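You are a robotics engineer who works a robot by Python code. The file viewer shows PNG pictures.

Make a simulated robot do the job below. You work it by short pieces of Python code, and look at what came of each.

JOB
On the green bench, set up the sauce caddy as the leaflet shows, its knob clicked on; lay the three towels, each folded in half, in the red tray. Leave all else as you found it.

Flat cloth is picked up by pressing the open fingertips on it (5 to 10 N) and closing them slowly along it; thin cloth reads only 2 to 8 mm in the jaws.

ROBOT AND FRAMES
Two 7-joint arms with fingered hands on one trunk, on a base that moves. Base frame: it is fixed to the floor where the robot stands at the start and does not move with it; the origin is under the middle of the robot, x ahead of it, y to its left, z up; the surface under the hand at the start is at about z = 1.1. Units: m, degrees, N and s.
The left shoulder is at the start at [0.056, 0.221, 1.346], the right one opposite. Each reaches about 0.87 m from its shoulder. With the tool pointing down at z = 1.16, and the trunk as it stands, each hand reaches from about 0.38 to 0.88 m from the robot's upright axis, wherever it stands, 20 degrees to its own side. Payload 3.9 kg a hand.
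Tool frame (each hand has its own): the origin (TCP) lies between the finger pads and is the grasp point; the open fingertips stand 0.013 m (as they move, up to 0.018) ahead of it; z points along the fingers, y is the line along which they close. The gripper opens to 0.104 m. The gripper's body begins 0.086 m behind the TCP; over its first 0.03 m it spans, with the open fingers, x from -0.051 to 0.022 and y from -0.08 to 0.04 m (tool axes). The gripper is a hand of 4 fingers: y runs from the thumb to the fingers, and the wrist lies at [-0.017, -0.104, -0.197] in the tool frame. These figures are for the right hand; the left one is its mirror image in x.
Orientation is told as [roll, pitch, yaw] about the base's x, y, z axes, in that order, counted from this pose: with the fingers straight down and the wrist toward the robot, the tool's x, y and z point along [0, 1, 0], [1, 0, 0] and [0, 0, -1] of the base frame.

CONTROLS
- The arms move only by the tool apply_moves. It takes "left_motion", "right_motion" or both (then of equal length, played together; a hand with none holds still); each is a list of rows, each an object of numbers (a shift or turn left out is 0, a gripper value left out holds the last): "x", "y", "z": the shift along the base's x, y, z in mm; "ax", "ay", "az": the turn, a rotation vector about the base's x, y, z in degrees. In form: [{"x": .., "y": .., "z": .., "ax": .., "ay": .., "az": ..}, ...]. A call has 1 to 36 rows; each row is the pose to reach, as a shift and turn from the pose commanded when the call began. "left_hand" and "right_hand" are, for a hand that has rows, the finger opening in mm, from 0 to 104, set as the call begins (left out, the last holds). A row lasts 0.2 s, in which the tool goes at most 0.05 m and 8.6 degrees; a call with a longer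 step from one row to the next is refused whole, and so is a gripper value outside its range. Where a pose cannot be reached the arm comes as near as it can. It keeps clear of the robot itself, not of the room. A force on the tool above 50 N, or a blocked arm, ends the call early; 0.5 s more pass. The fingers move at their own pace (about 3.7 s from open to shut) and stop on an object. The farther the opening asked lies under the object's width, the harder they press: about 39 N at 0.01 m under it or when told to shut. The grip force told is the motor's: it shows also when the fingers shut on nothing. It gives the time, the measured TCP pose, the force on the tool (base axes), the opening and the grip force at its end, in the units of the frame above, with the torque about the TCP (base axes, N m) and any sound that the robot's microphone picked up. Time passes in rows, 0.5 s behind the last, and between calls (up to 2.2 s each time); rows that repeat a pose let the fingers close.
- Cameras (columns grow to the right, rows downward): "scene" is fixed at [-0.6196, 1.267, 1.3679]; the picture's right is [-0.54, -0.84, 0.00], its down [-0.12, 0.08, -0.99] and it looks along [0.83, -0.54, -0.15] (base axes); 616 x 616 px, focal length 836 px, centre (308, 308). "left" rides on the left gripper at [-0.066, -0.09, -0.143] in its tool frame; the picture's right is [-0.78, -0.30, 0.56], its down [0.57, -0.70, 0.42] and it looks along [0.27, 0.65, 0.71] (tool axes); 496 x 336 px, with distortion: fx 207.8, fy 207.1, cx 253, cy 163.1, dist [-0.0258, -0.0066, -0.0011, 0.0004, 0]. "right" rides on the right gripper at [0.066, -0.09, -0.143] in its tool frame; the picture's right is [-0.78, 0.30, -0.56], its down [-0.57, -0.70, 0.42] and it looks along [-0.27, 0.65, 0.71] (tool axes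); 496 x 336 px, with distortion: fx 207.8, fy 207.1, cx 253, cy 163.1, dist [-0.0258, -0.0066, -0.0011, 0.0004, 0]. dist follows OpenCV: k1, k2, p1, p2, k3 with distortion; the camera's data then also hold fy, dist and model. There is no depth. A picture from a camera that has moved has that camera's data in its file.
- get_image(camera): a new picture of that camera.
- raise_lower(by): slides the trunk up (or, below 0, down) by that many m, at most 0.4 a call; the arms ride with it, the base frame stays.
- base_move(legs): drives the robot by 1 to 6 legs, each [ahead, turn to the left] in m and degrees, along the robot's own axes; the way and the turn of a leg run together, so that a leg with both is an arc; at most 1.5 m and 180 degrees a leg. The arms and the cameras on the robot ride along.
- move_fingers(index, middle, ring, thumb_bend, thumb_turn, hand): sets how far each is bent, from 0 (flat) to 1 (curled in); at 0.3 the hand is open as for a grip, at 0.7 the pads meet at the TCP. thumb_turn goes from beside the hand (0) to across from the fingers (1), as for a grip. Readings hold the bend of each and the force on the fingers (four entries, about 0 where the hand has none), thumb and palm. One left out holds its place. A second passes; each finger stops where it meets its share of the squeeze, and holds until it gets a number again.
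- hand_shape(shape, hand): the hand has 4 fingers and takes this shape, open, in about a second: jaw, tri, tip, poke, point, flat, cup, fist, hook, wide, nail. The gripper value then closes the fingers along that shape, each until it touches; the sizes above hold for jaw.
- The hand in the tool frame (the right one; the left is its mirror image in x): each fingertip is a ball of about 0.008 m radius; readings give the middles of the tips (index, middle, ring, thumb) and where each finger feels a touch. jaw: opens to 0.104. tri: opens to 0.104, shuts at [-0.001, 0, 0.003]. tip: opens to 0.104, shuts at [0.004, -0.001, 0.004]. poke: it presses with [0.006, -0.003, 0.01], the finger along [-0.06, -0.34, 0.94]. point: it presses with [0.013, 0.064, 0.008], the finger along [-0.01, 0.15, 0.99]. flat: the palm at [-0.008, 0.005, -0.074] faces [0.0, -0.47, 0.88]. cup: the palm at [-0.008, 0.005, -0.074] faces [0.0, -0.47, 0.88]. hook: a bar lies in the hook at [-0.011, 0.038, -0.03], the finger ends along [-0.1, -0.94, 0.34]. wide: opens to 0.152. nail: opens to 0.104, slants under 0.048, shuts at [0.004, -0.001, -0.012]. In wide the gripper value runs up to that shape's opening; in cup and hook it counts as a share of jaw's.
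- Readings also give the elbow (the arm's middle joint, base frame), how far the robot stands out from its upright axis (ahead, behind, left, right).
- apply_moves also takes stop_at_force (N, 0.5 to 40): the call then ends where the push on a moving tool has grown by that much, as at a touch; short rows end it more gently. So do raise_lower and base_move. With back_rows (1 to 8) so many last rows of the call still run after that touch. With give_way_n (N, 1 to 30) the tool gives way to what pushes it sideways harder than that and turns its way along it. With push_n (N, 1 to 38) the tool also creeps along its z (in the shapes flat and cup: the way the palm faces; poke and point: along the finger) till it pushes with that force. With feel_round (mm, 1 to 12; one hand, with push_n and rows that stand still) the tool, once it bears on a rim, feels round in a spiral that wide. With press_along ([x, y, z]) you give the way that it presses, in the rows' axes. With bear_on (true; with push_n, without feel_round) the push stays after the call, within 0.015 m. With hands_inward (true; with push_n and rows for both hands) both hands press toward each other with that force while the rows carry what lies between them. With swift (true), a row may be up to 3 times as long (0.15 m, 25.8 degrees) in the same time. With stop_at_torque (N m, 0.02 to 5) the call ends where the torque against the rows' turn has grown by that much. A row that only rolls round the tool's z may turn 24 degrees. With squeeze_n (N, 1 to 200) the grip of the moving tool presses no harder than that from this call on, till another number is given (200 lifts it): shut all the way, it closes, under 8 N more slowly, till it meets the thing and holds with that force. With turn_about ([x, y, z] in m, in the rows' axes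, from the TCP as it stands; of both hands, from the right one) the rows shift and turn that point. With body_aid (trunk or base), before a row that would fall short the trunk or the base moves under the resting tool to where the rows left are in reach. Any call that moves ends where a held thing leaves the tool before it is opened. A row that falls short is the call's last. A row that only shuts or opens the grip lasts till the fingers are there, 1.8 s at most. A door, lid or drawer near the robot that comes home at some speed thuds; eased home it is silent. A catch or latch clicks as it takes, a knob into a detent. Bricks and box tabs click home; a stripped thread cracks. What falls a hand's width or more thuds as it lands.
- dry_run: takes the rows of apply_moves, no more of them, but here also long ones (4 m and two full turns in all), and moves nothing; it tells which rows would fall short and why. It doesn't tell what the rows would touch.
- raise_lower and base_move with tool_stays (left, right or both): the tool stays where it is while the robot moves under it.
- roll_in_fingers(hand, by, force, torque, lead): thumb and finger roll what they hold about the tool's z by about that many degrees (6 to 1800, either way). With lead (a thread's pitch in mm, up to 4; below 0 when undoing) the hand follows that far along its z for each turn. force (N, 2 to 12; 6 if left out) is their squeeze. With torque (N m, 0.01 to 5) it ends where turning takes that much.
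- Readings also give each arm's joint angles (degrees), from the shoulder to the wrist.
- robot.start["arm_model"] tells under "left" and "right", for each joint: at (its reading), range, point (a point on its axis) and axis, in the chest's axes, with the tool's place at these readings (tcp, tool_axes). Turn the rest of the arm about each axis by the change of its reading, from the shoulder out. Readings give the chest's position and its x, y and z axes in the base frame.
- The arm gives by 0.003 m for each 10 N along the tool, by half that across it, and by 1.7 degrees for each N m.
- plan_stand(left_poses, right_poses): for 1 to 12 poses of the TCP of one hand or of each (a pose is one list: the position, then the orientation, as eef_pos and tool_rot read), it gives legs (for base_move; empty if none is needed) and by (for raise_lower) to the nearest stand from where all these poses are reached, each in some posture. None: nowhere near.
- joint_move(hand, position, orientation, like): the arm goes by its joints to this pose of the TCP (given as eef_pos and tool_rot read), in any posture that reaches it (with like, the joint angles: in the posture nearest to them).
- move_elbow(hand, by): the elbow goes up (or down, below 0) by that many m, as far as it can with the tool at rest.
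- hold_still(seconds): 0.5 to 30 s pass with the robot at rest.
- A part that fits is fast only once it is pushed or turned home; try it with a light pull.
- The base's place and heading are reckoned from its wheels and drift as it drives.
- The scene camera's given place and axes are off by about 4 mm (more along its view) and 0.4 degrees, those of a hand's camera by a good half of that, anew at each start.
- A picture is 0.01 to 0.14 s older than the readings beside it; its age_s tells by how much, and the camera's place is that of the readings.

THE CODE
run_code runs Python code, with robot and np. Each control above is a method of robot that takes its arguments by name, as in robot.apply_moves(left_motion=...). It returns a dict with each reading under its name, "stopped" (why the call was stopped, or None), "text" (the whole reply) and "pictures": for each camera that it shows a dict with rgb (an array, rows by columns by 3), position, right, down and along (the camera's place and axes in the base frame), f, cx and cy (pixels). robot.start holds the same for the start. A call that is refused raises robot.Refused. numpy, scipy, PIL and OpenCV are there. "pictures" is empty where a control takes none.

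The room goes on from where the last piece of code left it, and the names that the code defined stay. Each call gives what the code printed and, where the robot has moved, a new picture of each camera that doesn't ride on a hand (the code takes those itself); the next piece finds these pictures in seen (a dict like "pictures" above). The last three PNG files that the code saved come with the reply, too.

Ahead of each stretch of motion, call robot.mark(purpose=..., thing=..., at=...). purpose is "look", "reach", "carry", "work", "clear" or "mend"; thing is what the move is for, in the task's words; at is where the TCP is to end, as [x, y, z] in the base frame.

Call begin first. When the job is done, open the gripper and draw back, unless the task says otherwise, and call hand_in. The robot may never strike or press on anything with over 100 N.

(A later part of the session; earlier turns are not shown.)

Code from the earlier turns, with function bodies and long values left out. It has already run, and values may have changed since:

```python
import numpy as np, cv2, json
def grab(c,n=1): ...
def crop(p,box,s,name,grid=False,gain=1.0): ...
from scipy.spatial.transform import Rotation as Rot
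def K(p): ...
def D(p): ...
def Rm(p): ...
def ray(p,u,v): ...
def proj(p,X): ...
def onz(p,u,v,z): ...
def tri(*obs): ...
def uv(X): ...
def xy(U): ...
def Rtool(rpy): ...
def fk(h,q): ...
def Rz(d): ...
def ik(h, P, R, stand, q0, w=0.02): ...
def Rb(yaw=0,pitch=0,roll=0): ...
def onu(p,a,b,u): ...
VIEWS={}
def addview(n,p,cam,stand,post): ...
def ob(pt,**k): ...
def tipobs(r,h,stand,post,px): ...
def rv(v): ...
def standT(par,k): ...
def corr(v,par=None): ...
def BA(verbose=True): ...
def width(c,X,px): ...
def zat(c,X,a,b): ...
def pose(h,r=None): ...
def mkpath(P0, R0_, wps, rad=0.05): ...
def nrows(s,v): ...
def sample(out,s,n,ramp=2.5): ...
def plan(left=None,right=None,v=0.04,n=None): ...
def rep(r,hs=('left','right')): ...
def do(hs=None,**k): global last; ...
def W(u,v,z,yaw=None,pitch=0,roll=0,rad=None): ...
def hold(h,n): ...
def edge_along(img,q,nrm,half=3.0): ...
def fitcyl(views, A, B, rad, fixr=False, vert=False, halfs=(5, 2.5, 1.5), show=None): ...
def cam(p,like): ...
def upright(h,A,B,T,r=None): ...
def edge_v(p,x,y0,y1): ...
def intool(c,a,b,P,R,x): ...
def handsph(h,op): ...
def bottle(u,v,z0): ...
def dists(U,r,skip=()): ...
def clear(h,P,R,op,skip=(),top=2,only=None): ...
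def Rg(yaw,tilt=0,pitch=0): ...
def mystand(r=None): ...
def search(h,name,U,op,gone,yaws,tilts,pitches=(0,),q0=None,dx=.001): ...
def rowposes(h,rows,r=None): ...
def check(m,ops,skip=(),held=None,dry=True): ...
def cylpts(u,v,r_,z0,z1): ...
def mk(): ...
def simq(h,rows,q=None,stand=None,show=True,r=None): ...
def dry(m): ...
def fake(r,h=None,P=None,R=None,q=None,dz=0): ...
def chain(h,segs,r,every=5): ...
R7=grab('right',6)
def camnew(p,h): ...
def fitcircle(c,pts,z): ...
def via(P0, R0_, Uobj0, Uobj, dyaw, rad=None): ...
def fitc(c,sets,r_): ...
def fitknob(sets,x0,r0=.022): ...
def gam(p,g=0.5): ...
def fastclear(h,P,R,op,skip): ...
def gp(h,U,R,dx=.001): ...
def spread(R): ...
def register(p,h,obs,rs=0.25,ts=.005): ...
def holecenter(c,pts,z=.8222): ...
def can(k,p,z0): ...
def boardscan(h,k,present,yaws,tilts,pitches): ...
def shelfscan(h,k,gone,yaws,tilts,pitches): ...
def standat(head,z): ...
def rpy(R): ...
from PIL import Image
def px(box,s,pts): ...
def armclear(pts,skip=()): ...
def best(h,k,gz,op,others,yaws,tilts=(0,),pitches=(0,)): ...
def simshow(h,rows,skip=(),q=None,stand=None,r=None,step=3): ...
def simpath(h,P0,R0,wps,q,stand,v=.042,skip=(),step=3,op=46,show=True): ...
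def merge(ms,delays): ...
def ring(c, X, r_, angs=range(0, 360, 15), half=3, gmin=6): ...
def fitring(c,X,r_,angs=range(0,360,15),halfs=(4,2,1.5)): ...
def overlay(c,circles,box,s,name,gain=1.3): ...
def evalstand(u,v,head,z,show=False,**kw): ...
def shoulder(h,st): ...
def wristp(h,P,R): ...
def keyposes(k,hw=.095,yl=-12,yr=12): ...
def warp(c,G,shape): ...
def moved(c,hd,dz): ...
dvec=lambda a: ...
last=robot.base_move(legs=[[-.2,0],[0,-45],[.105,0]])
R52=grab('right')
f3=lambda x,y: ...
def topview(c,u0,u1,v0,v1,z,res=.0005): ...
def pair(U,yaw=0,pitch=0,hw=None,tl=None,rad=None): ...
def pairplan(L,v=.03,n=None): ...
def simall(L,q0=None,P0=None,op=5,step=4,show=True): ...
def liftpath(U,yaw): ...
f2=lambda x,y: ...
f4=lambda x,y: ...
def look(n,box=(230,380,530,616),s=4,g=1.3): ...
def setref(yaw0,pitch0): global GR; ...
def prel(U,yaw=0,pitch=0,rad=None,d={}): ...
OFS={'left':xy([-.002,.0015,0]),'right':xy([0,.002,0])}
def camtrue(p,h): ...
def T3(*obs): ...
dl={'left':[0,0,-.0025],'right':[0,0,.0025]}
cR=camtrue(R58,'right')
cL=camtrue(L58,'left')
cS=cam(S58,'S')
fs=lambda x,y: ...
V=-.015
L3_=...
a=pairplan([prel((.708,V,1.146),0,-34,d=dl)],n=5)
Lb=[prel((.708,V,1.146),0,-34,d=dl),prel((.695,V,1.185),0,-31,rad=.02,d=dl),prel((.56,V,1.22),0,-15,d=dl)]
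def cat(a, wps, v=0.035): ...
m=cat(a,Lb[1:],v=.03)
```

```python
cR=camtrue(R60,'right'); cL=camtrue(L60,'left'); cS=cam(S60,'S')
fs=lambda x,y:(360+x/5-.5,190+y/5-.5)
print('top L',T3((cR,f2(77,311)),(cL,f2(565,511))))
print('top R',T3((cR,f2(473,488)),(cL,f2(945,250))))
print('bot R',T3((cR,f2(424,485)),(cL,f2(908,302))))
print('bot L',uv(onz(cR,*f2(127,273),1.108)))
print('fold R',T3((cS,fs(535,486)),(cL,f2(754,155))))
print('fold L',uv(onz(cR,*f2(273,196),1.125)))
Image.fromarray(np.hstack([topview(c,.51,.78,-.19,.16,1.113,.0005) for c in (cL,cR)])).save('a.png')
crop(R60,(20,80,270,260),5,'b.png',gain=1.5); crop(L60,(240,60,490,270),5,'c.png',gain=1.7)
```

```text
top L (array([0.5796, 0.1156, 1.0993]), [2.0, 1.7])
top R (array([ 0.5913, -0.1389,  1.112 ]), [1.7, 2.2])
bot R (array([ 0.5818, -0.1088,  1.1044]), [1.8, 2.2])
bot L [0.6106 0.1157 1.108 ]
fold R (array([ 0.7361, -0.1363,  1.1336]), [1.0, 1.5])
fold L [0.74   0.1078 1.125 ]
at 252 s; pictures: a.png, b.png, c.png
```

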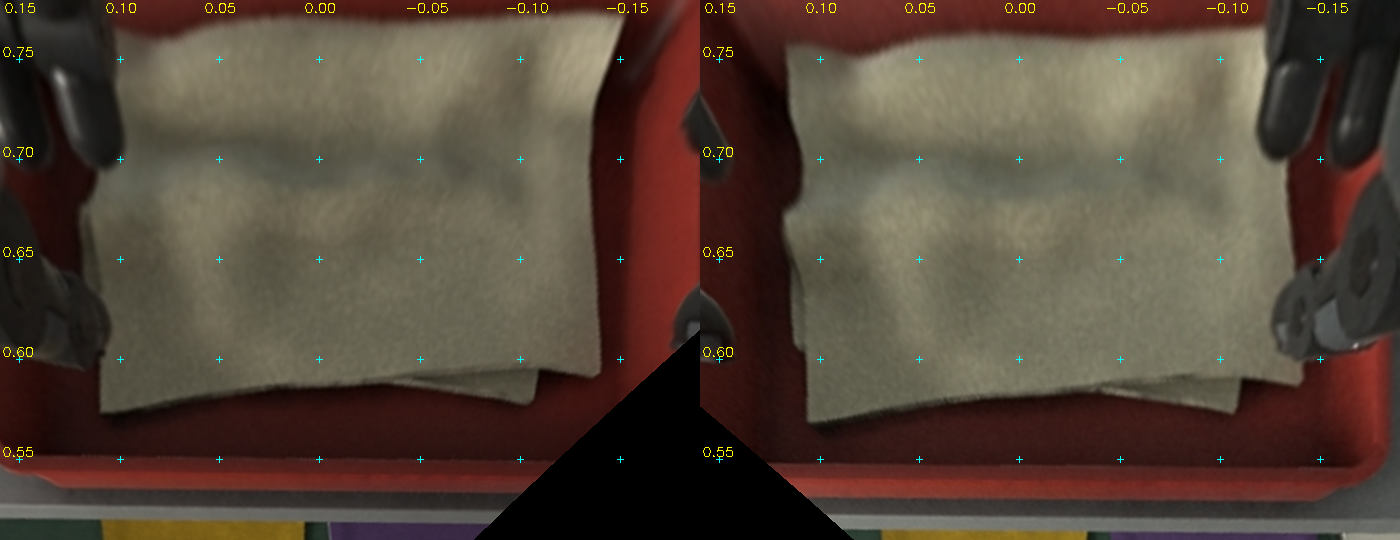

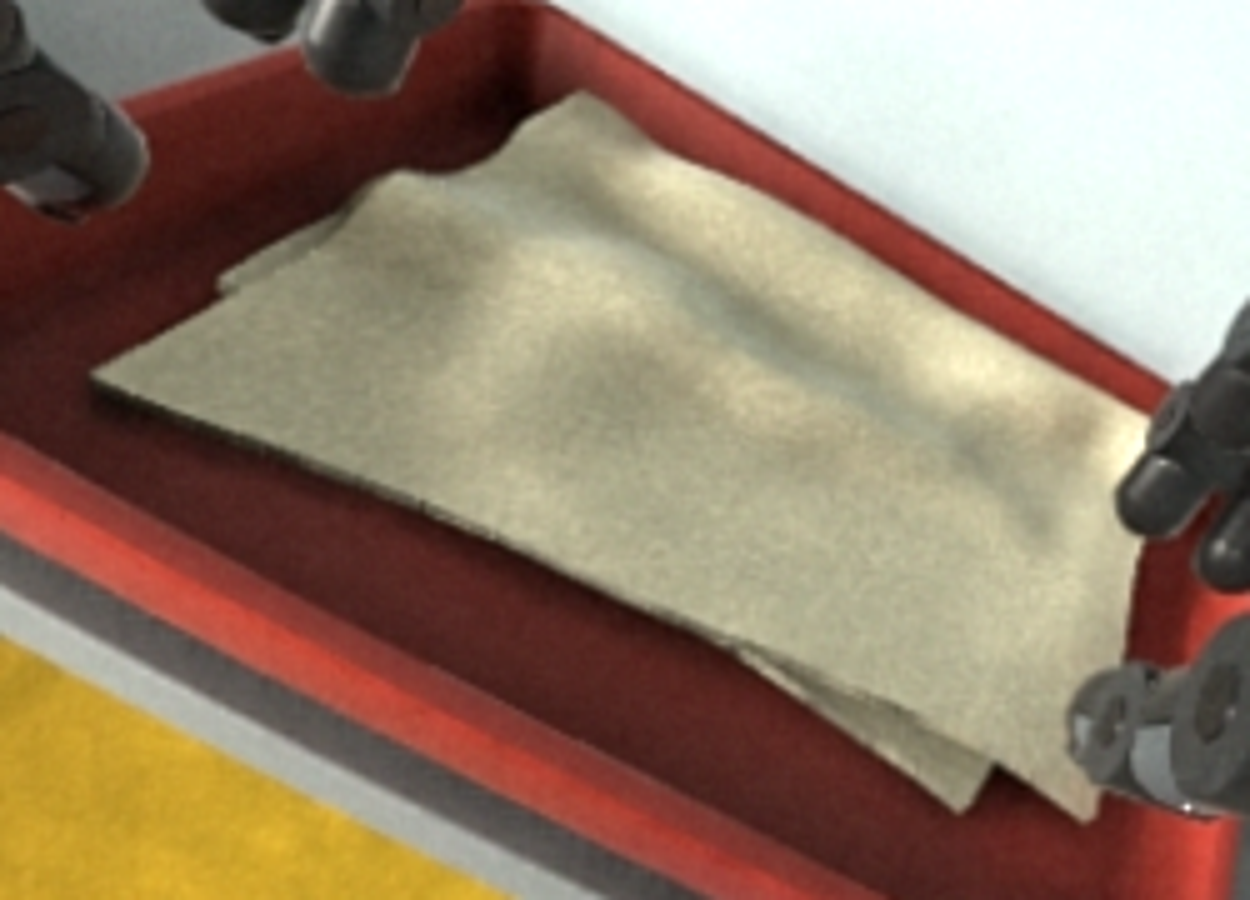

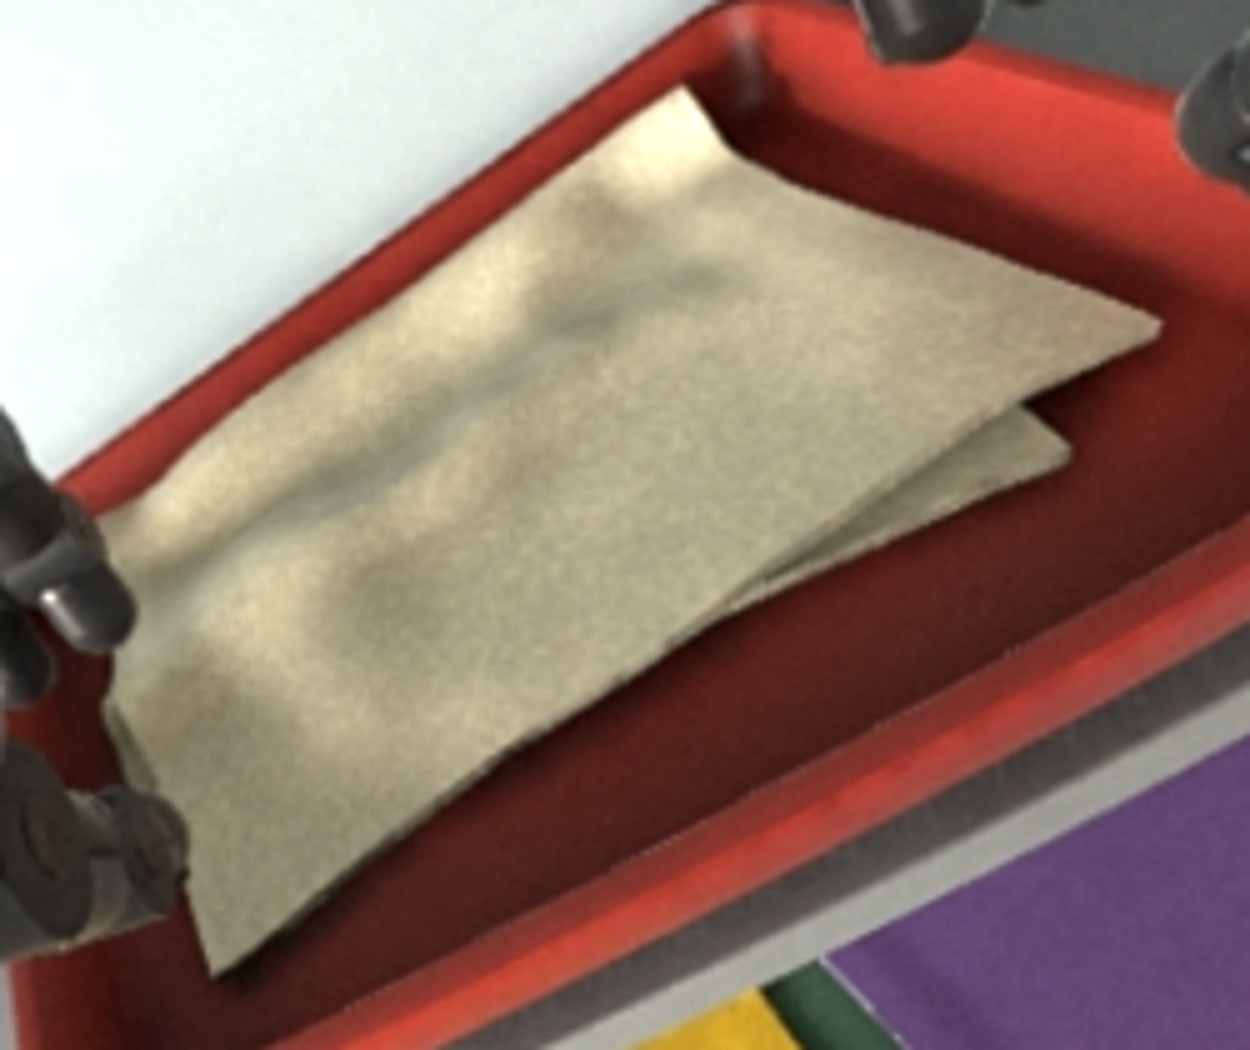

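```python
cR=camnew(R60,'right'); cL=camnew(L60,'left')
g5=lambda b,x,y:(b[0]+x/5-.5,b[1]+y/5-.5)
bR=[uv(onz(cR,*g5((20,80),*p),1.108)) for p in ((960,812),(996,763),(740,650))]; print('bottom R corner, edge ends (told R)',np.round(bR,4).tolist())
print('top edge (told R)',[uv(onz(cR,*g5((20,80),*p),1.112)).round(4).tolist() for p in ((996,763),(1088,822),(880,700))])
tL=[uv(onz(cL,*g5((240,60),*p),1.109)) for p in ((215,977),(400,838),(185,875))]; print('top L corner (told L)',np.round(tL,4).tolist())
def thumbpose(h,U,R):
    T=np.array(last[h+'_fingertips'][3]); return xy(U)+[0,0,.008]-R@T,R
Rr_=Rg(35,0,-17); Rl_=Rg(-25,0,-17)
UR=np.array([.5835,-.103,1.108]); UL=np.array([.585,.102,1.109])
for h,U,R_,d in (('right',UR,Rr_,[-.002,-.03,0]),('left',UL,Rl_,[.02,0,0])):
    for dd in (np.zeros(3),np.array(d)):
        P_,_=thumbpose(h,U+dd,R_); q,e,pts=ik(h,P_,R_,mystand(),last[h+'_joint angles'])
        print(h,uv(P_).round(3),np.round(q),round(e,1),armclear(pts),clear(h,P_+OFS[h],R_,26,('trayfloor','shelf'),top=3),np.round([uv(P_+R_@np.array(t)) for t in last[h+'_fingertips']],3).tolist())
```

```text
bottom R corner, edge ends (told R) [[0.5771, -0.1096, 1.108], [0.5948, -0.114, 1.108], [0.5892, -0.0421, 1.108]]
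top edge (told R) [[0.5919, -0.1131, 1.112], [0.5889, -0.1421, 1.112], [0.5925, -0.0786, 1.112]]
top L corner (told L) [[0.5779, 0.1096, 1.109], [0.586, 0.0526, 1.109], [0.6083, 0.1095, 1.109]]
right [ 0.6   -0.092  1.125] [ 44.  51. -17.  99.  71. -66.  -4.] 0.0 (101, 'trayF') [(14.2, 'trayF', 'thumb'), (28.4, 'trayR', 'thumb'), (95.3, 'trayB', 'ring')] [[0.612, -0.072, 1.127], [0.622, -0.089, 1.127], [0.634, -0.105, 1.13], [0.584, -0.103, 1.116]]
right [ 0.598 -0.122  1.125] [ 42.  52. -14.  97.  74. -68.  -9.] 0.0 (111, 'trayF') [(1.3, 'trayR', 'thumb'), (12.5, 'trayF', 'thumb'), (97.3, 'trayB', 'ring')] [[0.61, -0.102, 1.127], [0.62, -0.119, 1.127], [0.632, -0.135, 1.13], [0.582, -0.133, 1.116]]
left [0.603 0.093 1.126] [ 84.  51. -76. 105.  45. -56.  68.] 0.0 (109, 'trayF') [(7.3, 'trayL', 'thumb'), (12.3, 'trayF', 'thumb'), (97.5, 'trayB', 'ring')] [[0.619, 0.075, 1.129], [0.628, 0.094, 1.128], [0.635, 0.113, 1.132], [0.585, 0.102, 1.117]]
left [0.623 0.093 1.126] [ 85.  49. -76. 100.  47. -54.  65.] 0.0 (104, 'trayF') [(7.3, 'trayL', 'thumb'), (28.7, 'trayF', 'thumb'), (77.6, 'trayB', 'ring')] [[0.639, 0.075, 1.129], [0.648, 0.094, 1.128], [0.655, 0.113, 1.132], [0.605, 0.102, 1.117]]
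at 252 s; pictures: none, as the robot has not moved
```

```python
for h,U,d,s in (('right',UR,[-.002,-.03,0],1),('left',UL,[.02,0,0],-1)):
    L=[]
    for y in range(0,41,5):
        for t in (-20,-15,-10,-5,0,5):
            for p in (-10,-14,-18,-22):
                R_=Rg(s*y,s*t,p); c=[];zf=[]
                for dd in (np.zeros(3),np.array(d)):
                    P_,_=thumbpose(h,U+dd,R_); c.append(fastclear(h,P_+OFS[h],R_,26,('trayfloor','shelf'))); zf.append(min((P_+R_@np.array(t_))[2] for t_ in last[h+'_fingertips'][:3]))
                if min(zf)>1.1265: L.append((min(c),s*y,s*t,p,round(min(zf),3)))
    L.sort(reverse=True); print(h); [print('  ',a) for a in L[:4]]; print('  tilt>=-10',[a for a in L if a[2]*s>=-10][:2]); print('  tilt>=-5',[a for a in L if a[2]*s>=-5][:2])
```

```text
right
   ((6.0, 'trayR', 'thumb'), 25, -5, -18, np.float64(1.127))
   ((4.7, 'trayR', 'thumb'), 25, -5, -22, np.float64(1.13))
   ((4.6, 'trayR', 'thumb'), 30, -10, -22, np.float64(1.129))
   ((4.6, 'trayF', 'thumb'), 25, -10, -22, np.float64(1.129))
  tilt>=-10 [((6.0, 'trayR', 'thumb'), 25, -5, -18, np.float64(1.127)), ((4.7, 'trayR', 'thumb'), 25, -5, -22, np.float64(1.13))]
  tilt>=-5 [((6.0, 'trayR', 'thumb'), 25, -5, -18, np.float64(1.127)), ((4.7, 'trayR', 'thumb'), 25, -5, -22, np.float64(1.13))]
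left
   ((9.1, 'trayF', 'thumb'), -25, 10, -18, np.float64(1.128))
   ((9.0, 'trayL', 'thumb'), -25, 5, -18, np.float64(1.129))
   ((9.0, 'trayL', 'thumb'), -30, 10, -18, np.float64(1.128))
   ((8.5, 'trayF', 'thumb'), -35, 15, -18, np.float64(1.127))
  tilt>=-10 [((9.1, 'trayF', 'thumb'), -25, 10, -18, np.float64(1.128)), ((9.0, 'trayL', 'thumb'), -25, 5, -18, np.float64(1.129))]
  tilt>=-5 [((9.0, 'trayL', 'thumb'), -25, 5, -18, np.float64(1.129)), ((7.4, 'trayF', 'thumb'), -25, 5, -22, np.float64(1.132))]
at 252 s; pictures: none, as the robot has not moved
```

```python
Rr_=Rg(25,-5,-18); Rl_=Rg(-25,6,-18)
Pr_,_=thumbpose('right',UR,Rr_); Pl_,_=thumbpose('left',UL,Rl_)
m=plan(right=[(Pr_+[0,0,.045],Rr_,.02),(Pr_+[0,0,.009],Rr_)],left=[(Pl_+[0,0,.045],Rl_,.02),(Pl_+[0,0,.009],Rl_)],v=.035)
check(m,{'left':26,'right':26})
robot.mark(purpose='mend',thing='white towel',at=Pr_.tolist())
do(**m)
R61=grab('right'); L61=grab('left')
crop(R61,(130,160,330,320),5,'a.png',gain=1.8,grid=10); crop(L61,(180,160,380,320),5,'b.png',gain=1.8,grid=10)
```

```text
left 8 rows; clearance [(6, 15.4, 'trayL', 'ring'), (7, 13.1, 'trayL', 'ring')]
right 8 rows; clearance [(6, 19.2, 'trayfloor', 'thumb'), (7, 13.0, 'trayfloor', 'thumb')]
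hand-hand min 0.026
every row is in reach
t 254.4 stopped: None
left joints allow a turn about the tool's z of: [120.0, -130.0]
right joints allow a turn about the tool's z of: [160.0, -130.0]
left uv [0.603  0.0938 1.1349] rot [6.6, -17.8, -19.6] F [-0.3, -0.3, 0.2] T [0.03, -0.01, 0.03] gap 0.0269 grip 0.1 ff [0.1, 0.1, 0.0, 0.0, 0.1, 0.1]
   q [86.2, 49.8, -77.0, 104.8, 42.8, -59.8, 65.9] elbow [0.31 0.48 1.27] tips [[-0.0098, 0.0214, 0.0033], [0.0112, 0.0215, 0.004], [0.0309, 0.0216, 0.0004], [0.0001, -0.022, 0.0027]]
right uv [ 0.6021 -0.0934  1.135 ] rot [-5.4, -17.7, 34.1] F [0.1, 0.1, -0.2] T [-0.01, 0.0, 0.01] gap 0.026 grip 0.1 ff [0.0, 0.0, 0.0, 0.1, 0.0, 0.0]
   q [44.0, 55.7, -23.1, 105.5, 58.5, -62.8, 11.0] elbow [ 0.17 -0.28  1.14] tips [[0.0095, 0.0209, 0.0038], [-0.0105, 0.0191, 0.0039], [-0.0308, 0.0204, 0.001], [0.0002, -0.022, 0.0027]]
chest [-0.0839, 0.1557, 1.222]
at 254 s; pictures: scene, a.png, b.png
```

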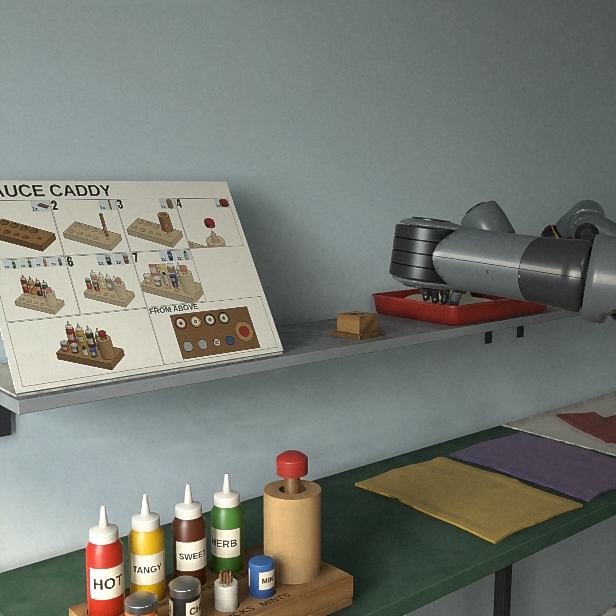

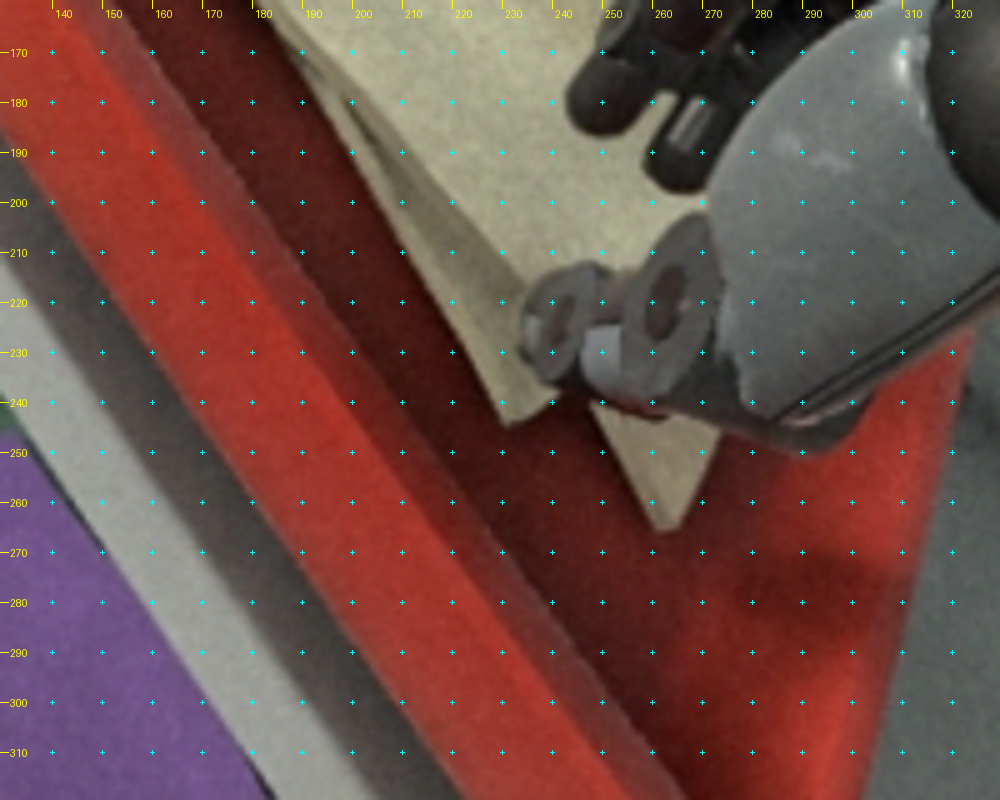

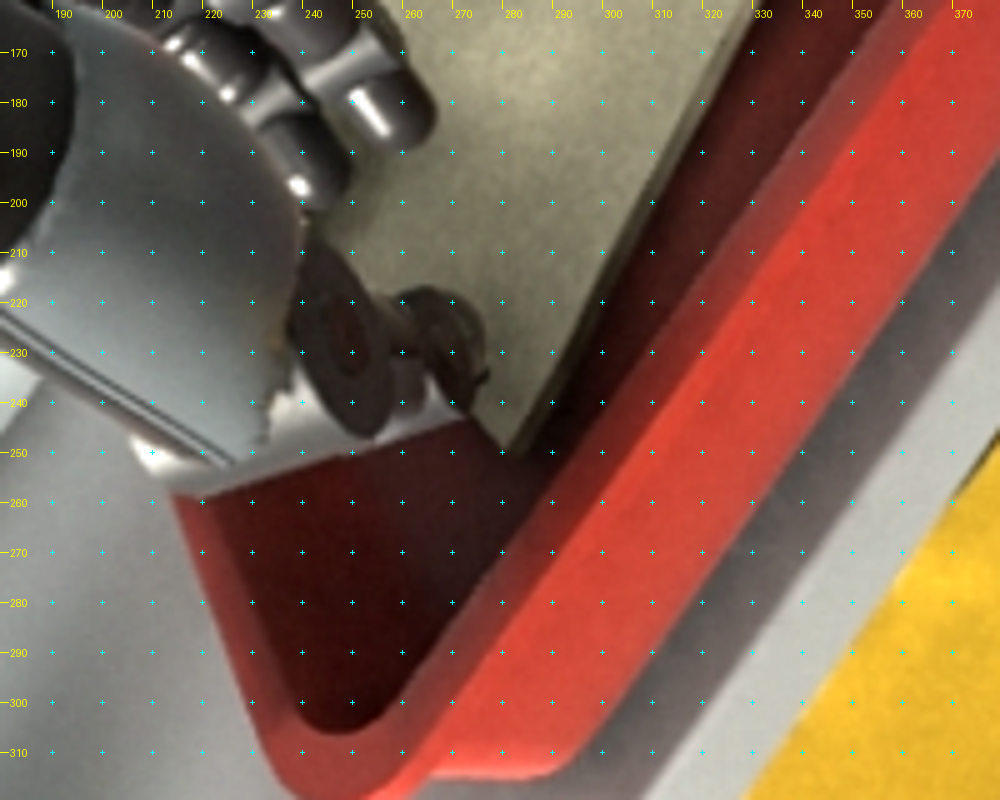

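```python
cR1=camnew(R61,'right'); cL1=camnew(L61,'left')
print('bot R',T3((cR,g5((20,80),960,812)),(cR1,(231,244.7))),uv(onz(cR1,231,244.7,1.108)))
print('top R',T3((cR,g5((20,80),1088,822)),(cR1,(262.5,266))),uv(onz(cR1,262.5,266,1.112)),'top edge',uv(onz(cR1,234.5,215,1.112)),uv(onz(cR1,248,241,1.112)))
print('top L',T3((cL,g5((240,60),215,977)),(cL1,(281.7,250.3))),uv(onz(cL1,281.7,250.3,1.109)))
for h in ('left','right'):
    P,R=pose(h); print(h,uv(P+R@np.array(last[h+'_fingertips'][3])))
```

```text
bot R (array([ 0.5807, -0.111 ,  1.1025]), [0.1, 0.1]) [ 0.5752 -0.1098  1.108 ]
top R (array([ 0.5934, -0.1447,  1.1056]), [0.2, 0.3]) [ 0.5862 -0.1419  1.112 ] top edge [ 0.5966 -0.0929  1.112 ] [ 0.5903 -0.1181  1.112 ]
top L (array([0.5785, 0.1097, 1.1074]), [0.4, 0.7]) [0.5765 0.1089 1.109 ]
left [0.5853 0.1033 1.1256]
right [ 0.5841 -0.1025  1.1257]
at 254 s; pictures: none, as the robot has not moved
```

```python
def urow(u,v,z,**k): d=xy([u,v,z])*1000; return dict(x=round(float(d[0]),2),y=round(float(d[1]),2),z=round(float(d[2]),2),**k)
ts=[.08,.22,.4,.58,.76,.92,1]
rr=[urow(.0015,-.001,-.005),urow(.002,-.0015,-.009)]+[urow(.002,-.0015,-.009)]*3+[urow(.002-.002*t,-.0015-.027*t,-.009) for t in ts]
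rl=[urow(0,0,-.004),urow(0,0,-.007)]+[urow(0,0,-.007)]*3+[urow(.02*t,0,-.007) for t in ts]
robot.mark(purpose='mend',thing='white towel',at=(pose('right')[0]+xy([0,-.028,-.012])).tolist())
do(left_motion=rl,right_motion=rr,push_n=3,press_along=[0,0,-1])
R62=grab('right'); L62=grab('left')
crop(R62,(60,40,330,320),3.5,'a.png',gain=1.6); crop(L62,(180,40,450,320),3.5,'b.png',gain=1.8)
```

```text
t 257.3 stopped: None
left joints allow a turn about the tool's z of: [110.0, -120.0]
right joints allow a turn about the tool's z of: [100.0, -120.0]
left uv [0.6214 0.093  1.1265] rot [6.5, -17.8, -19.6] F [-0.6, -0.8, 3.4] T [0.03, 0.07, 0.03] gap 0.0241 grip 0.1 ff [0.0, 0.0, 0.0, 0.0, 0.0, 0.0]
   q [85.5, 47.7, -77.2, 100.1, 42.7, -57.5, 64.0] elbow [0.32 0.47 1.26] tips [[-0.0098, 0.0214, 0.0033], [0.0112, 0.0215, 0.004], [0.0309, 0.0216, 0.0004], [0.0001, -0.022, 0.0027]]
right uv [ 0.6008 -0.1214  1.1245] rot [-5.4, -17.8, 34.1] F [0.3, 1.3, 3.4] T [-0.02, 0.08, 0.0] gap 0.0269 grip 0.1 ff [0.0, 0.1, 0.0, 0.0, 0.0, 0.1]
   q [41.3, 57.5, -21.1, 104.2, 61.1, -60.9, 7.1] elbow [ 0.15 -0.29  1.13] tips [[0.0095, 0.0209, 0.0038], [-0.0105, 0.0191, 0.0039], [-0.0308, 0.0204, 0.001], [0.0, -0.0212, 0.0023]]
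chest [-0.085, 0.1555, 1.2218]
at 257 s; pictures: scene, a.png, b.png
```

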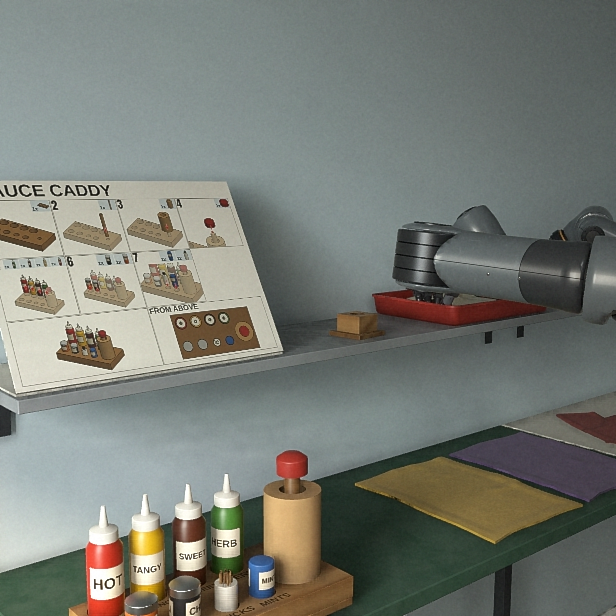

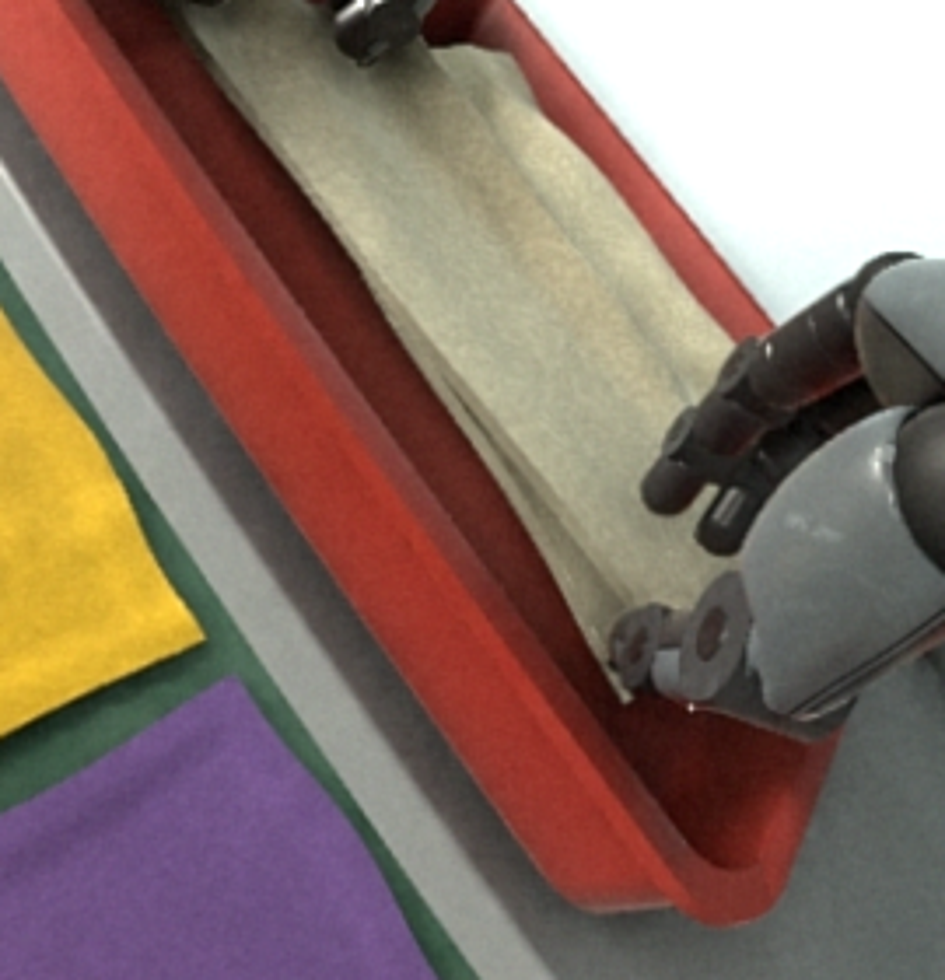

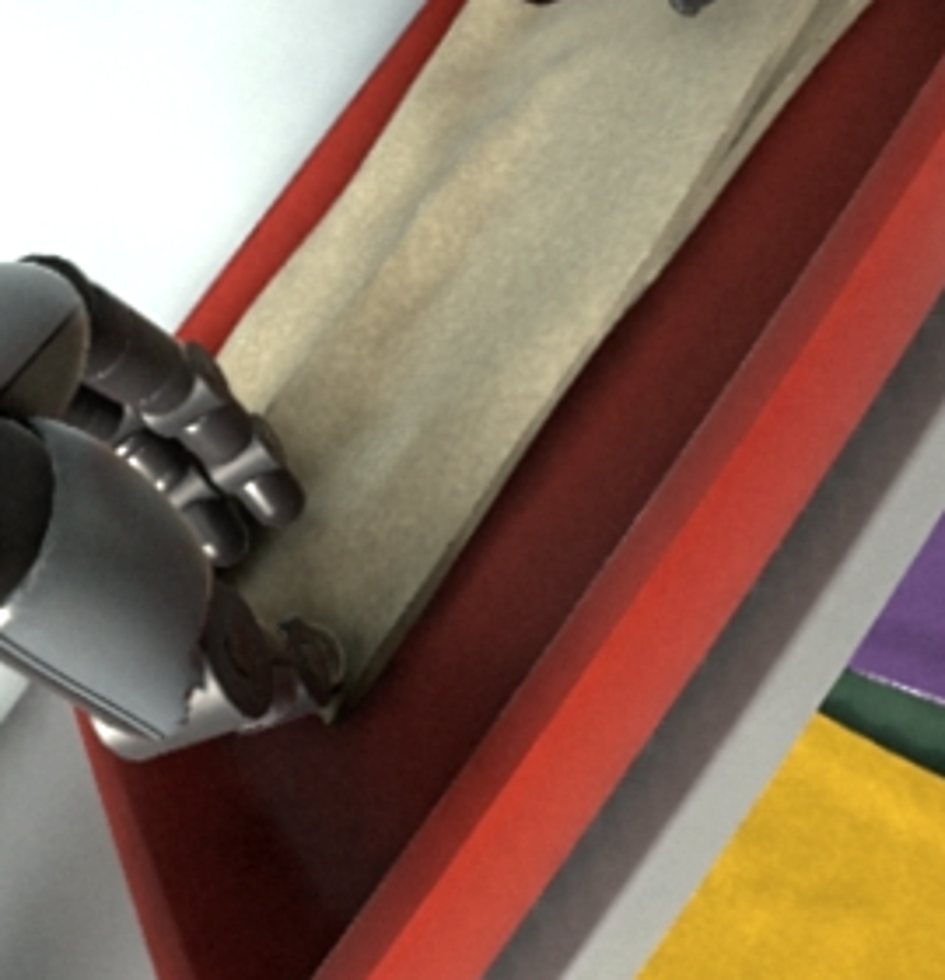

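```python
TILT={'left':-1.5,'right':1.5}; HW=.098
vw=pair((.52,.02,1.205),0,-12)
m=plan(**{h:[(pose(h)[0]+[0,0,.045],pose(h)[1],.02),vw[h]] for h in ('left','right')},v=.035)
check(m,{'left':36,'right':36})
robot.mark(purpose='reach',thing='yellow towel',at=pair((.511,.134,.795))['right'][0].tolist())
do(**m,left_hand=42,right_hand=42)
look(63,box=(360,190,580,340),s=5)
cR=camtrue(R63,'right'); cL=camtrue(L63,'left')
Image.fromarray(np.hstack([topview(c,.51,.78,-.19,.16,1.110,.0005) for c in (cL,cR)])).save('c.png')
```

```text
left 8 rows; clearance [(0, 10.4, 'trayL', 'thumb'), (1, 18.6, 'trayL', 'thumb')]
right 8 rows; clearance [(0, 6.8, 'trayR', 'thumb'), (1, 14.7, 'trayR', 'thumb')]
hand-hand min 0.023
every row is in reach
t 259.4 stopped: None
left joints allow a turn about the tool's z of: [180.0, -60.0]
right joints allow a turn about the tool's z of: [40.0, -210.0]
left uv [0.5238 0.1169 1.2033] rot [-1.5, -12.2, 7.9] F [-0.2, -0.4, -0.5] T [0.03, -0.06, 0.04] gap 0.0422 grip 0.0 ff [0.0, 0.1, 0.0, 0.0, 0.1, 0.0]
   q [93.2, 51.1, -69.0, 115.9, 55.2, -90.2, 89.5] elbow [0.31 0.48 1.31] tips [[-0.0093, 0.0282, 0.0041], [0.011, 0.0293, 0.0042], [0.0319, 0.0288, 0.0004], [-0.0003, -0.0302, 0.003]]
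right uv [ 0.5212 -0.0802  1.2025] rot [1.6, -12.0, 7.5] F [0.2, 0.0, -0.3] T [0.01, 0.0, 0.01] gap 0.042 grip 0.1 ff [0.0, 0.0, 0.0, 0.0, 0.1, 0.1]
   q [48.7, 60.4, -21.3, 121.7, 51.7, -88.3, 48.0] elbow [ 0.17 -0.29  1.17] tips [[0.0096, 0.0281, 0.0045], [-0.0111, 0.0282, 0.0044], [-0.0321, 0.029, -0.0002], [0.0003, -0.0293, 0.0033]]
chest [-0.0837, 0.1548, 1.222]
at 259 s; pictures: scene, a.png, b.png, c.png
```

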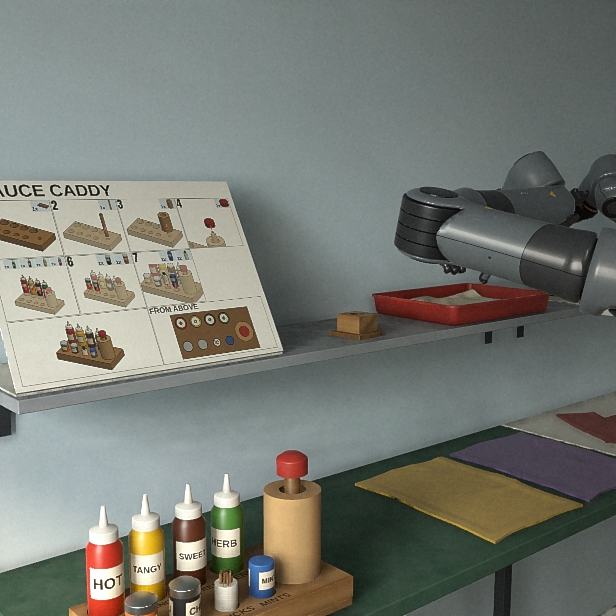

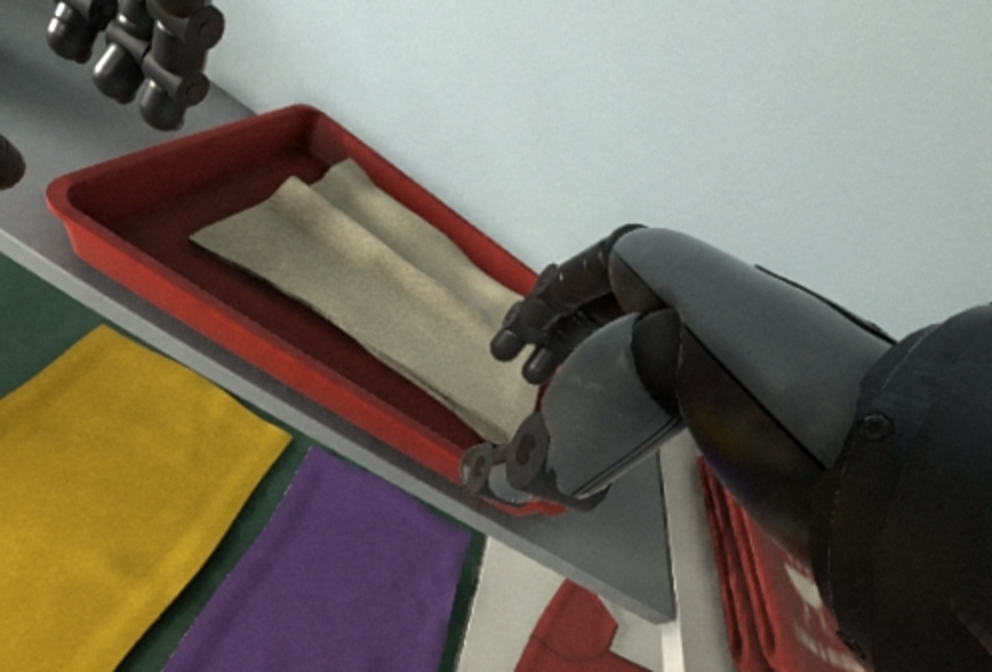

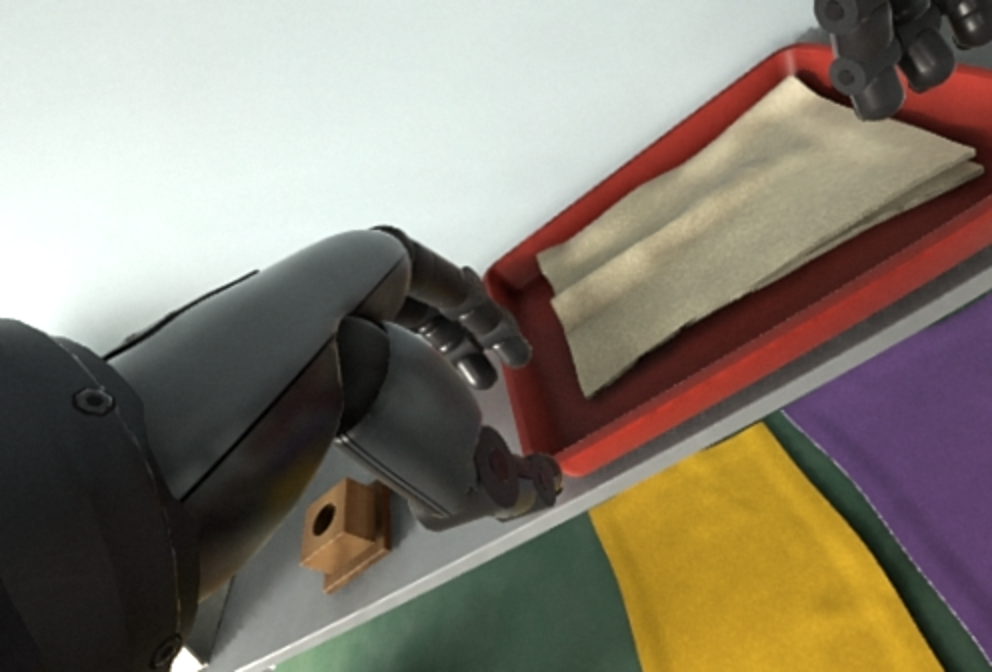

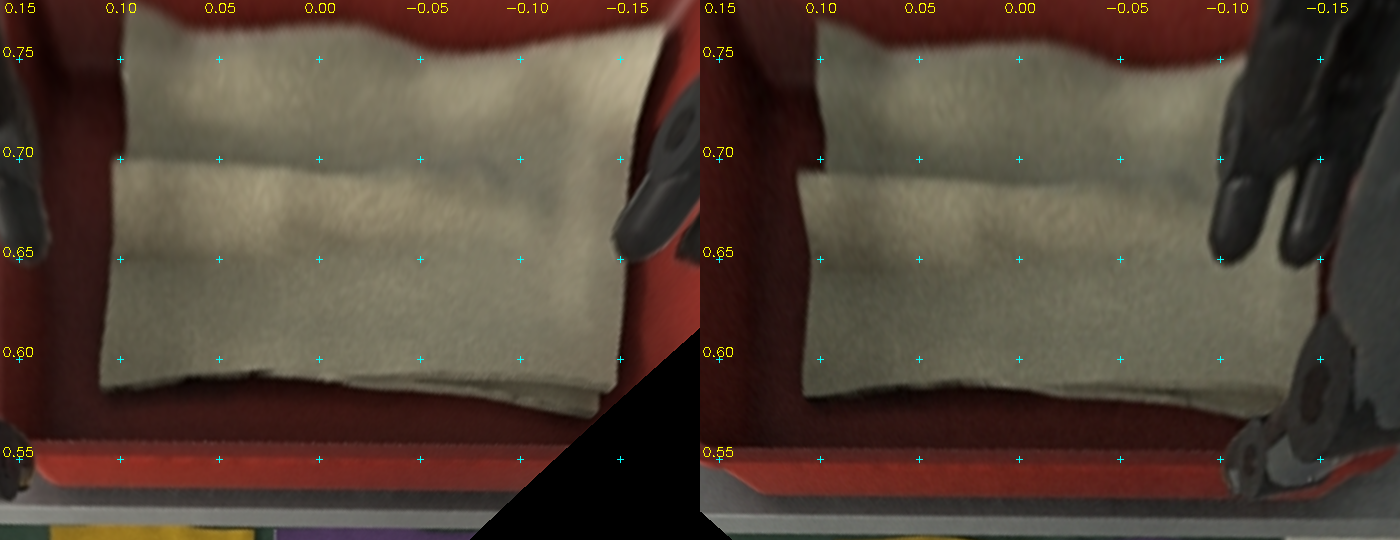

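```python
cS=cam(S63,'S')
cR56,_=register(R56,'right',{'yFL':f2(348,257),'yNL':f2(26,589)},rs=.2,ts=.01)
cR52,_=register(R52,'right',{'wFL':f3(546,265),'wNR':f3(393,900),'yNL':f3(441,935),'yFR':f3(986,735),'pFL':f3(1005,750),'bFR':f3(297,232)},rs=.5,ts=.02)
Image.fromarray(np.hstack([topview(c,.31,.72,-.03,.29,.782,.0006) for c in (cR56,cR52,cS)])).save('a.png')
c7=corr(VIEWS['R7']) if 'R7' in VIEWS else camnew(R7,'right'); print(list(VIEWS))
Image.fromarray(np.hstack([topview(c,.31,.72,-.32,.29,.782,.0007) for c in (c7,cS)])).save('b.png')
```

```text
true minus told (uv, mm) [ 2.8  3.2 -1.1] rot [-0.01  0.03  0.05] res [-0.2  0.1  0.1 -0. ]
true minus told (uv, mm) [ 1.5  3.  -1.2] rot [-0.1   0.19 -0.09] res [ 0.2  0.3 -0.9  0.6  0.4 -0.3  0.  -1.2 -0.1  0.3  0.5 -0. ]
['S', 'L0', 'R0', 'L1', 'R1', 'L2', 'R2', 'L4', 'R4', 'L9', 'L11', 'L7', 'L13']
at 259 s; pictures: a.png, b.png
```

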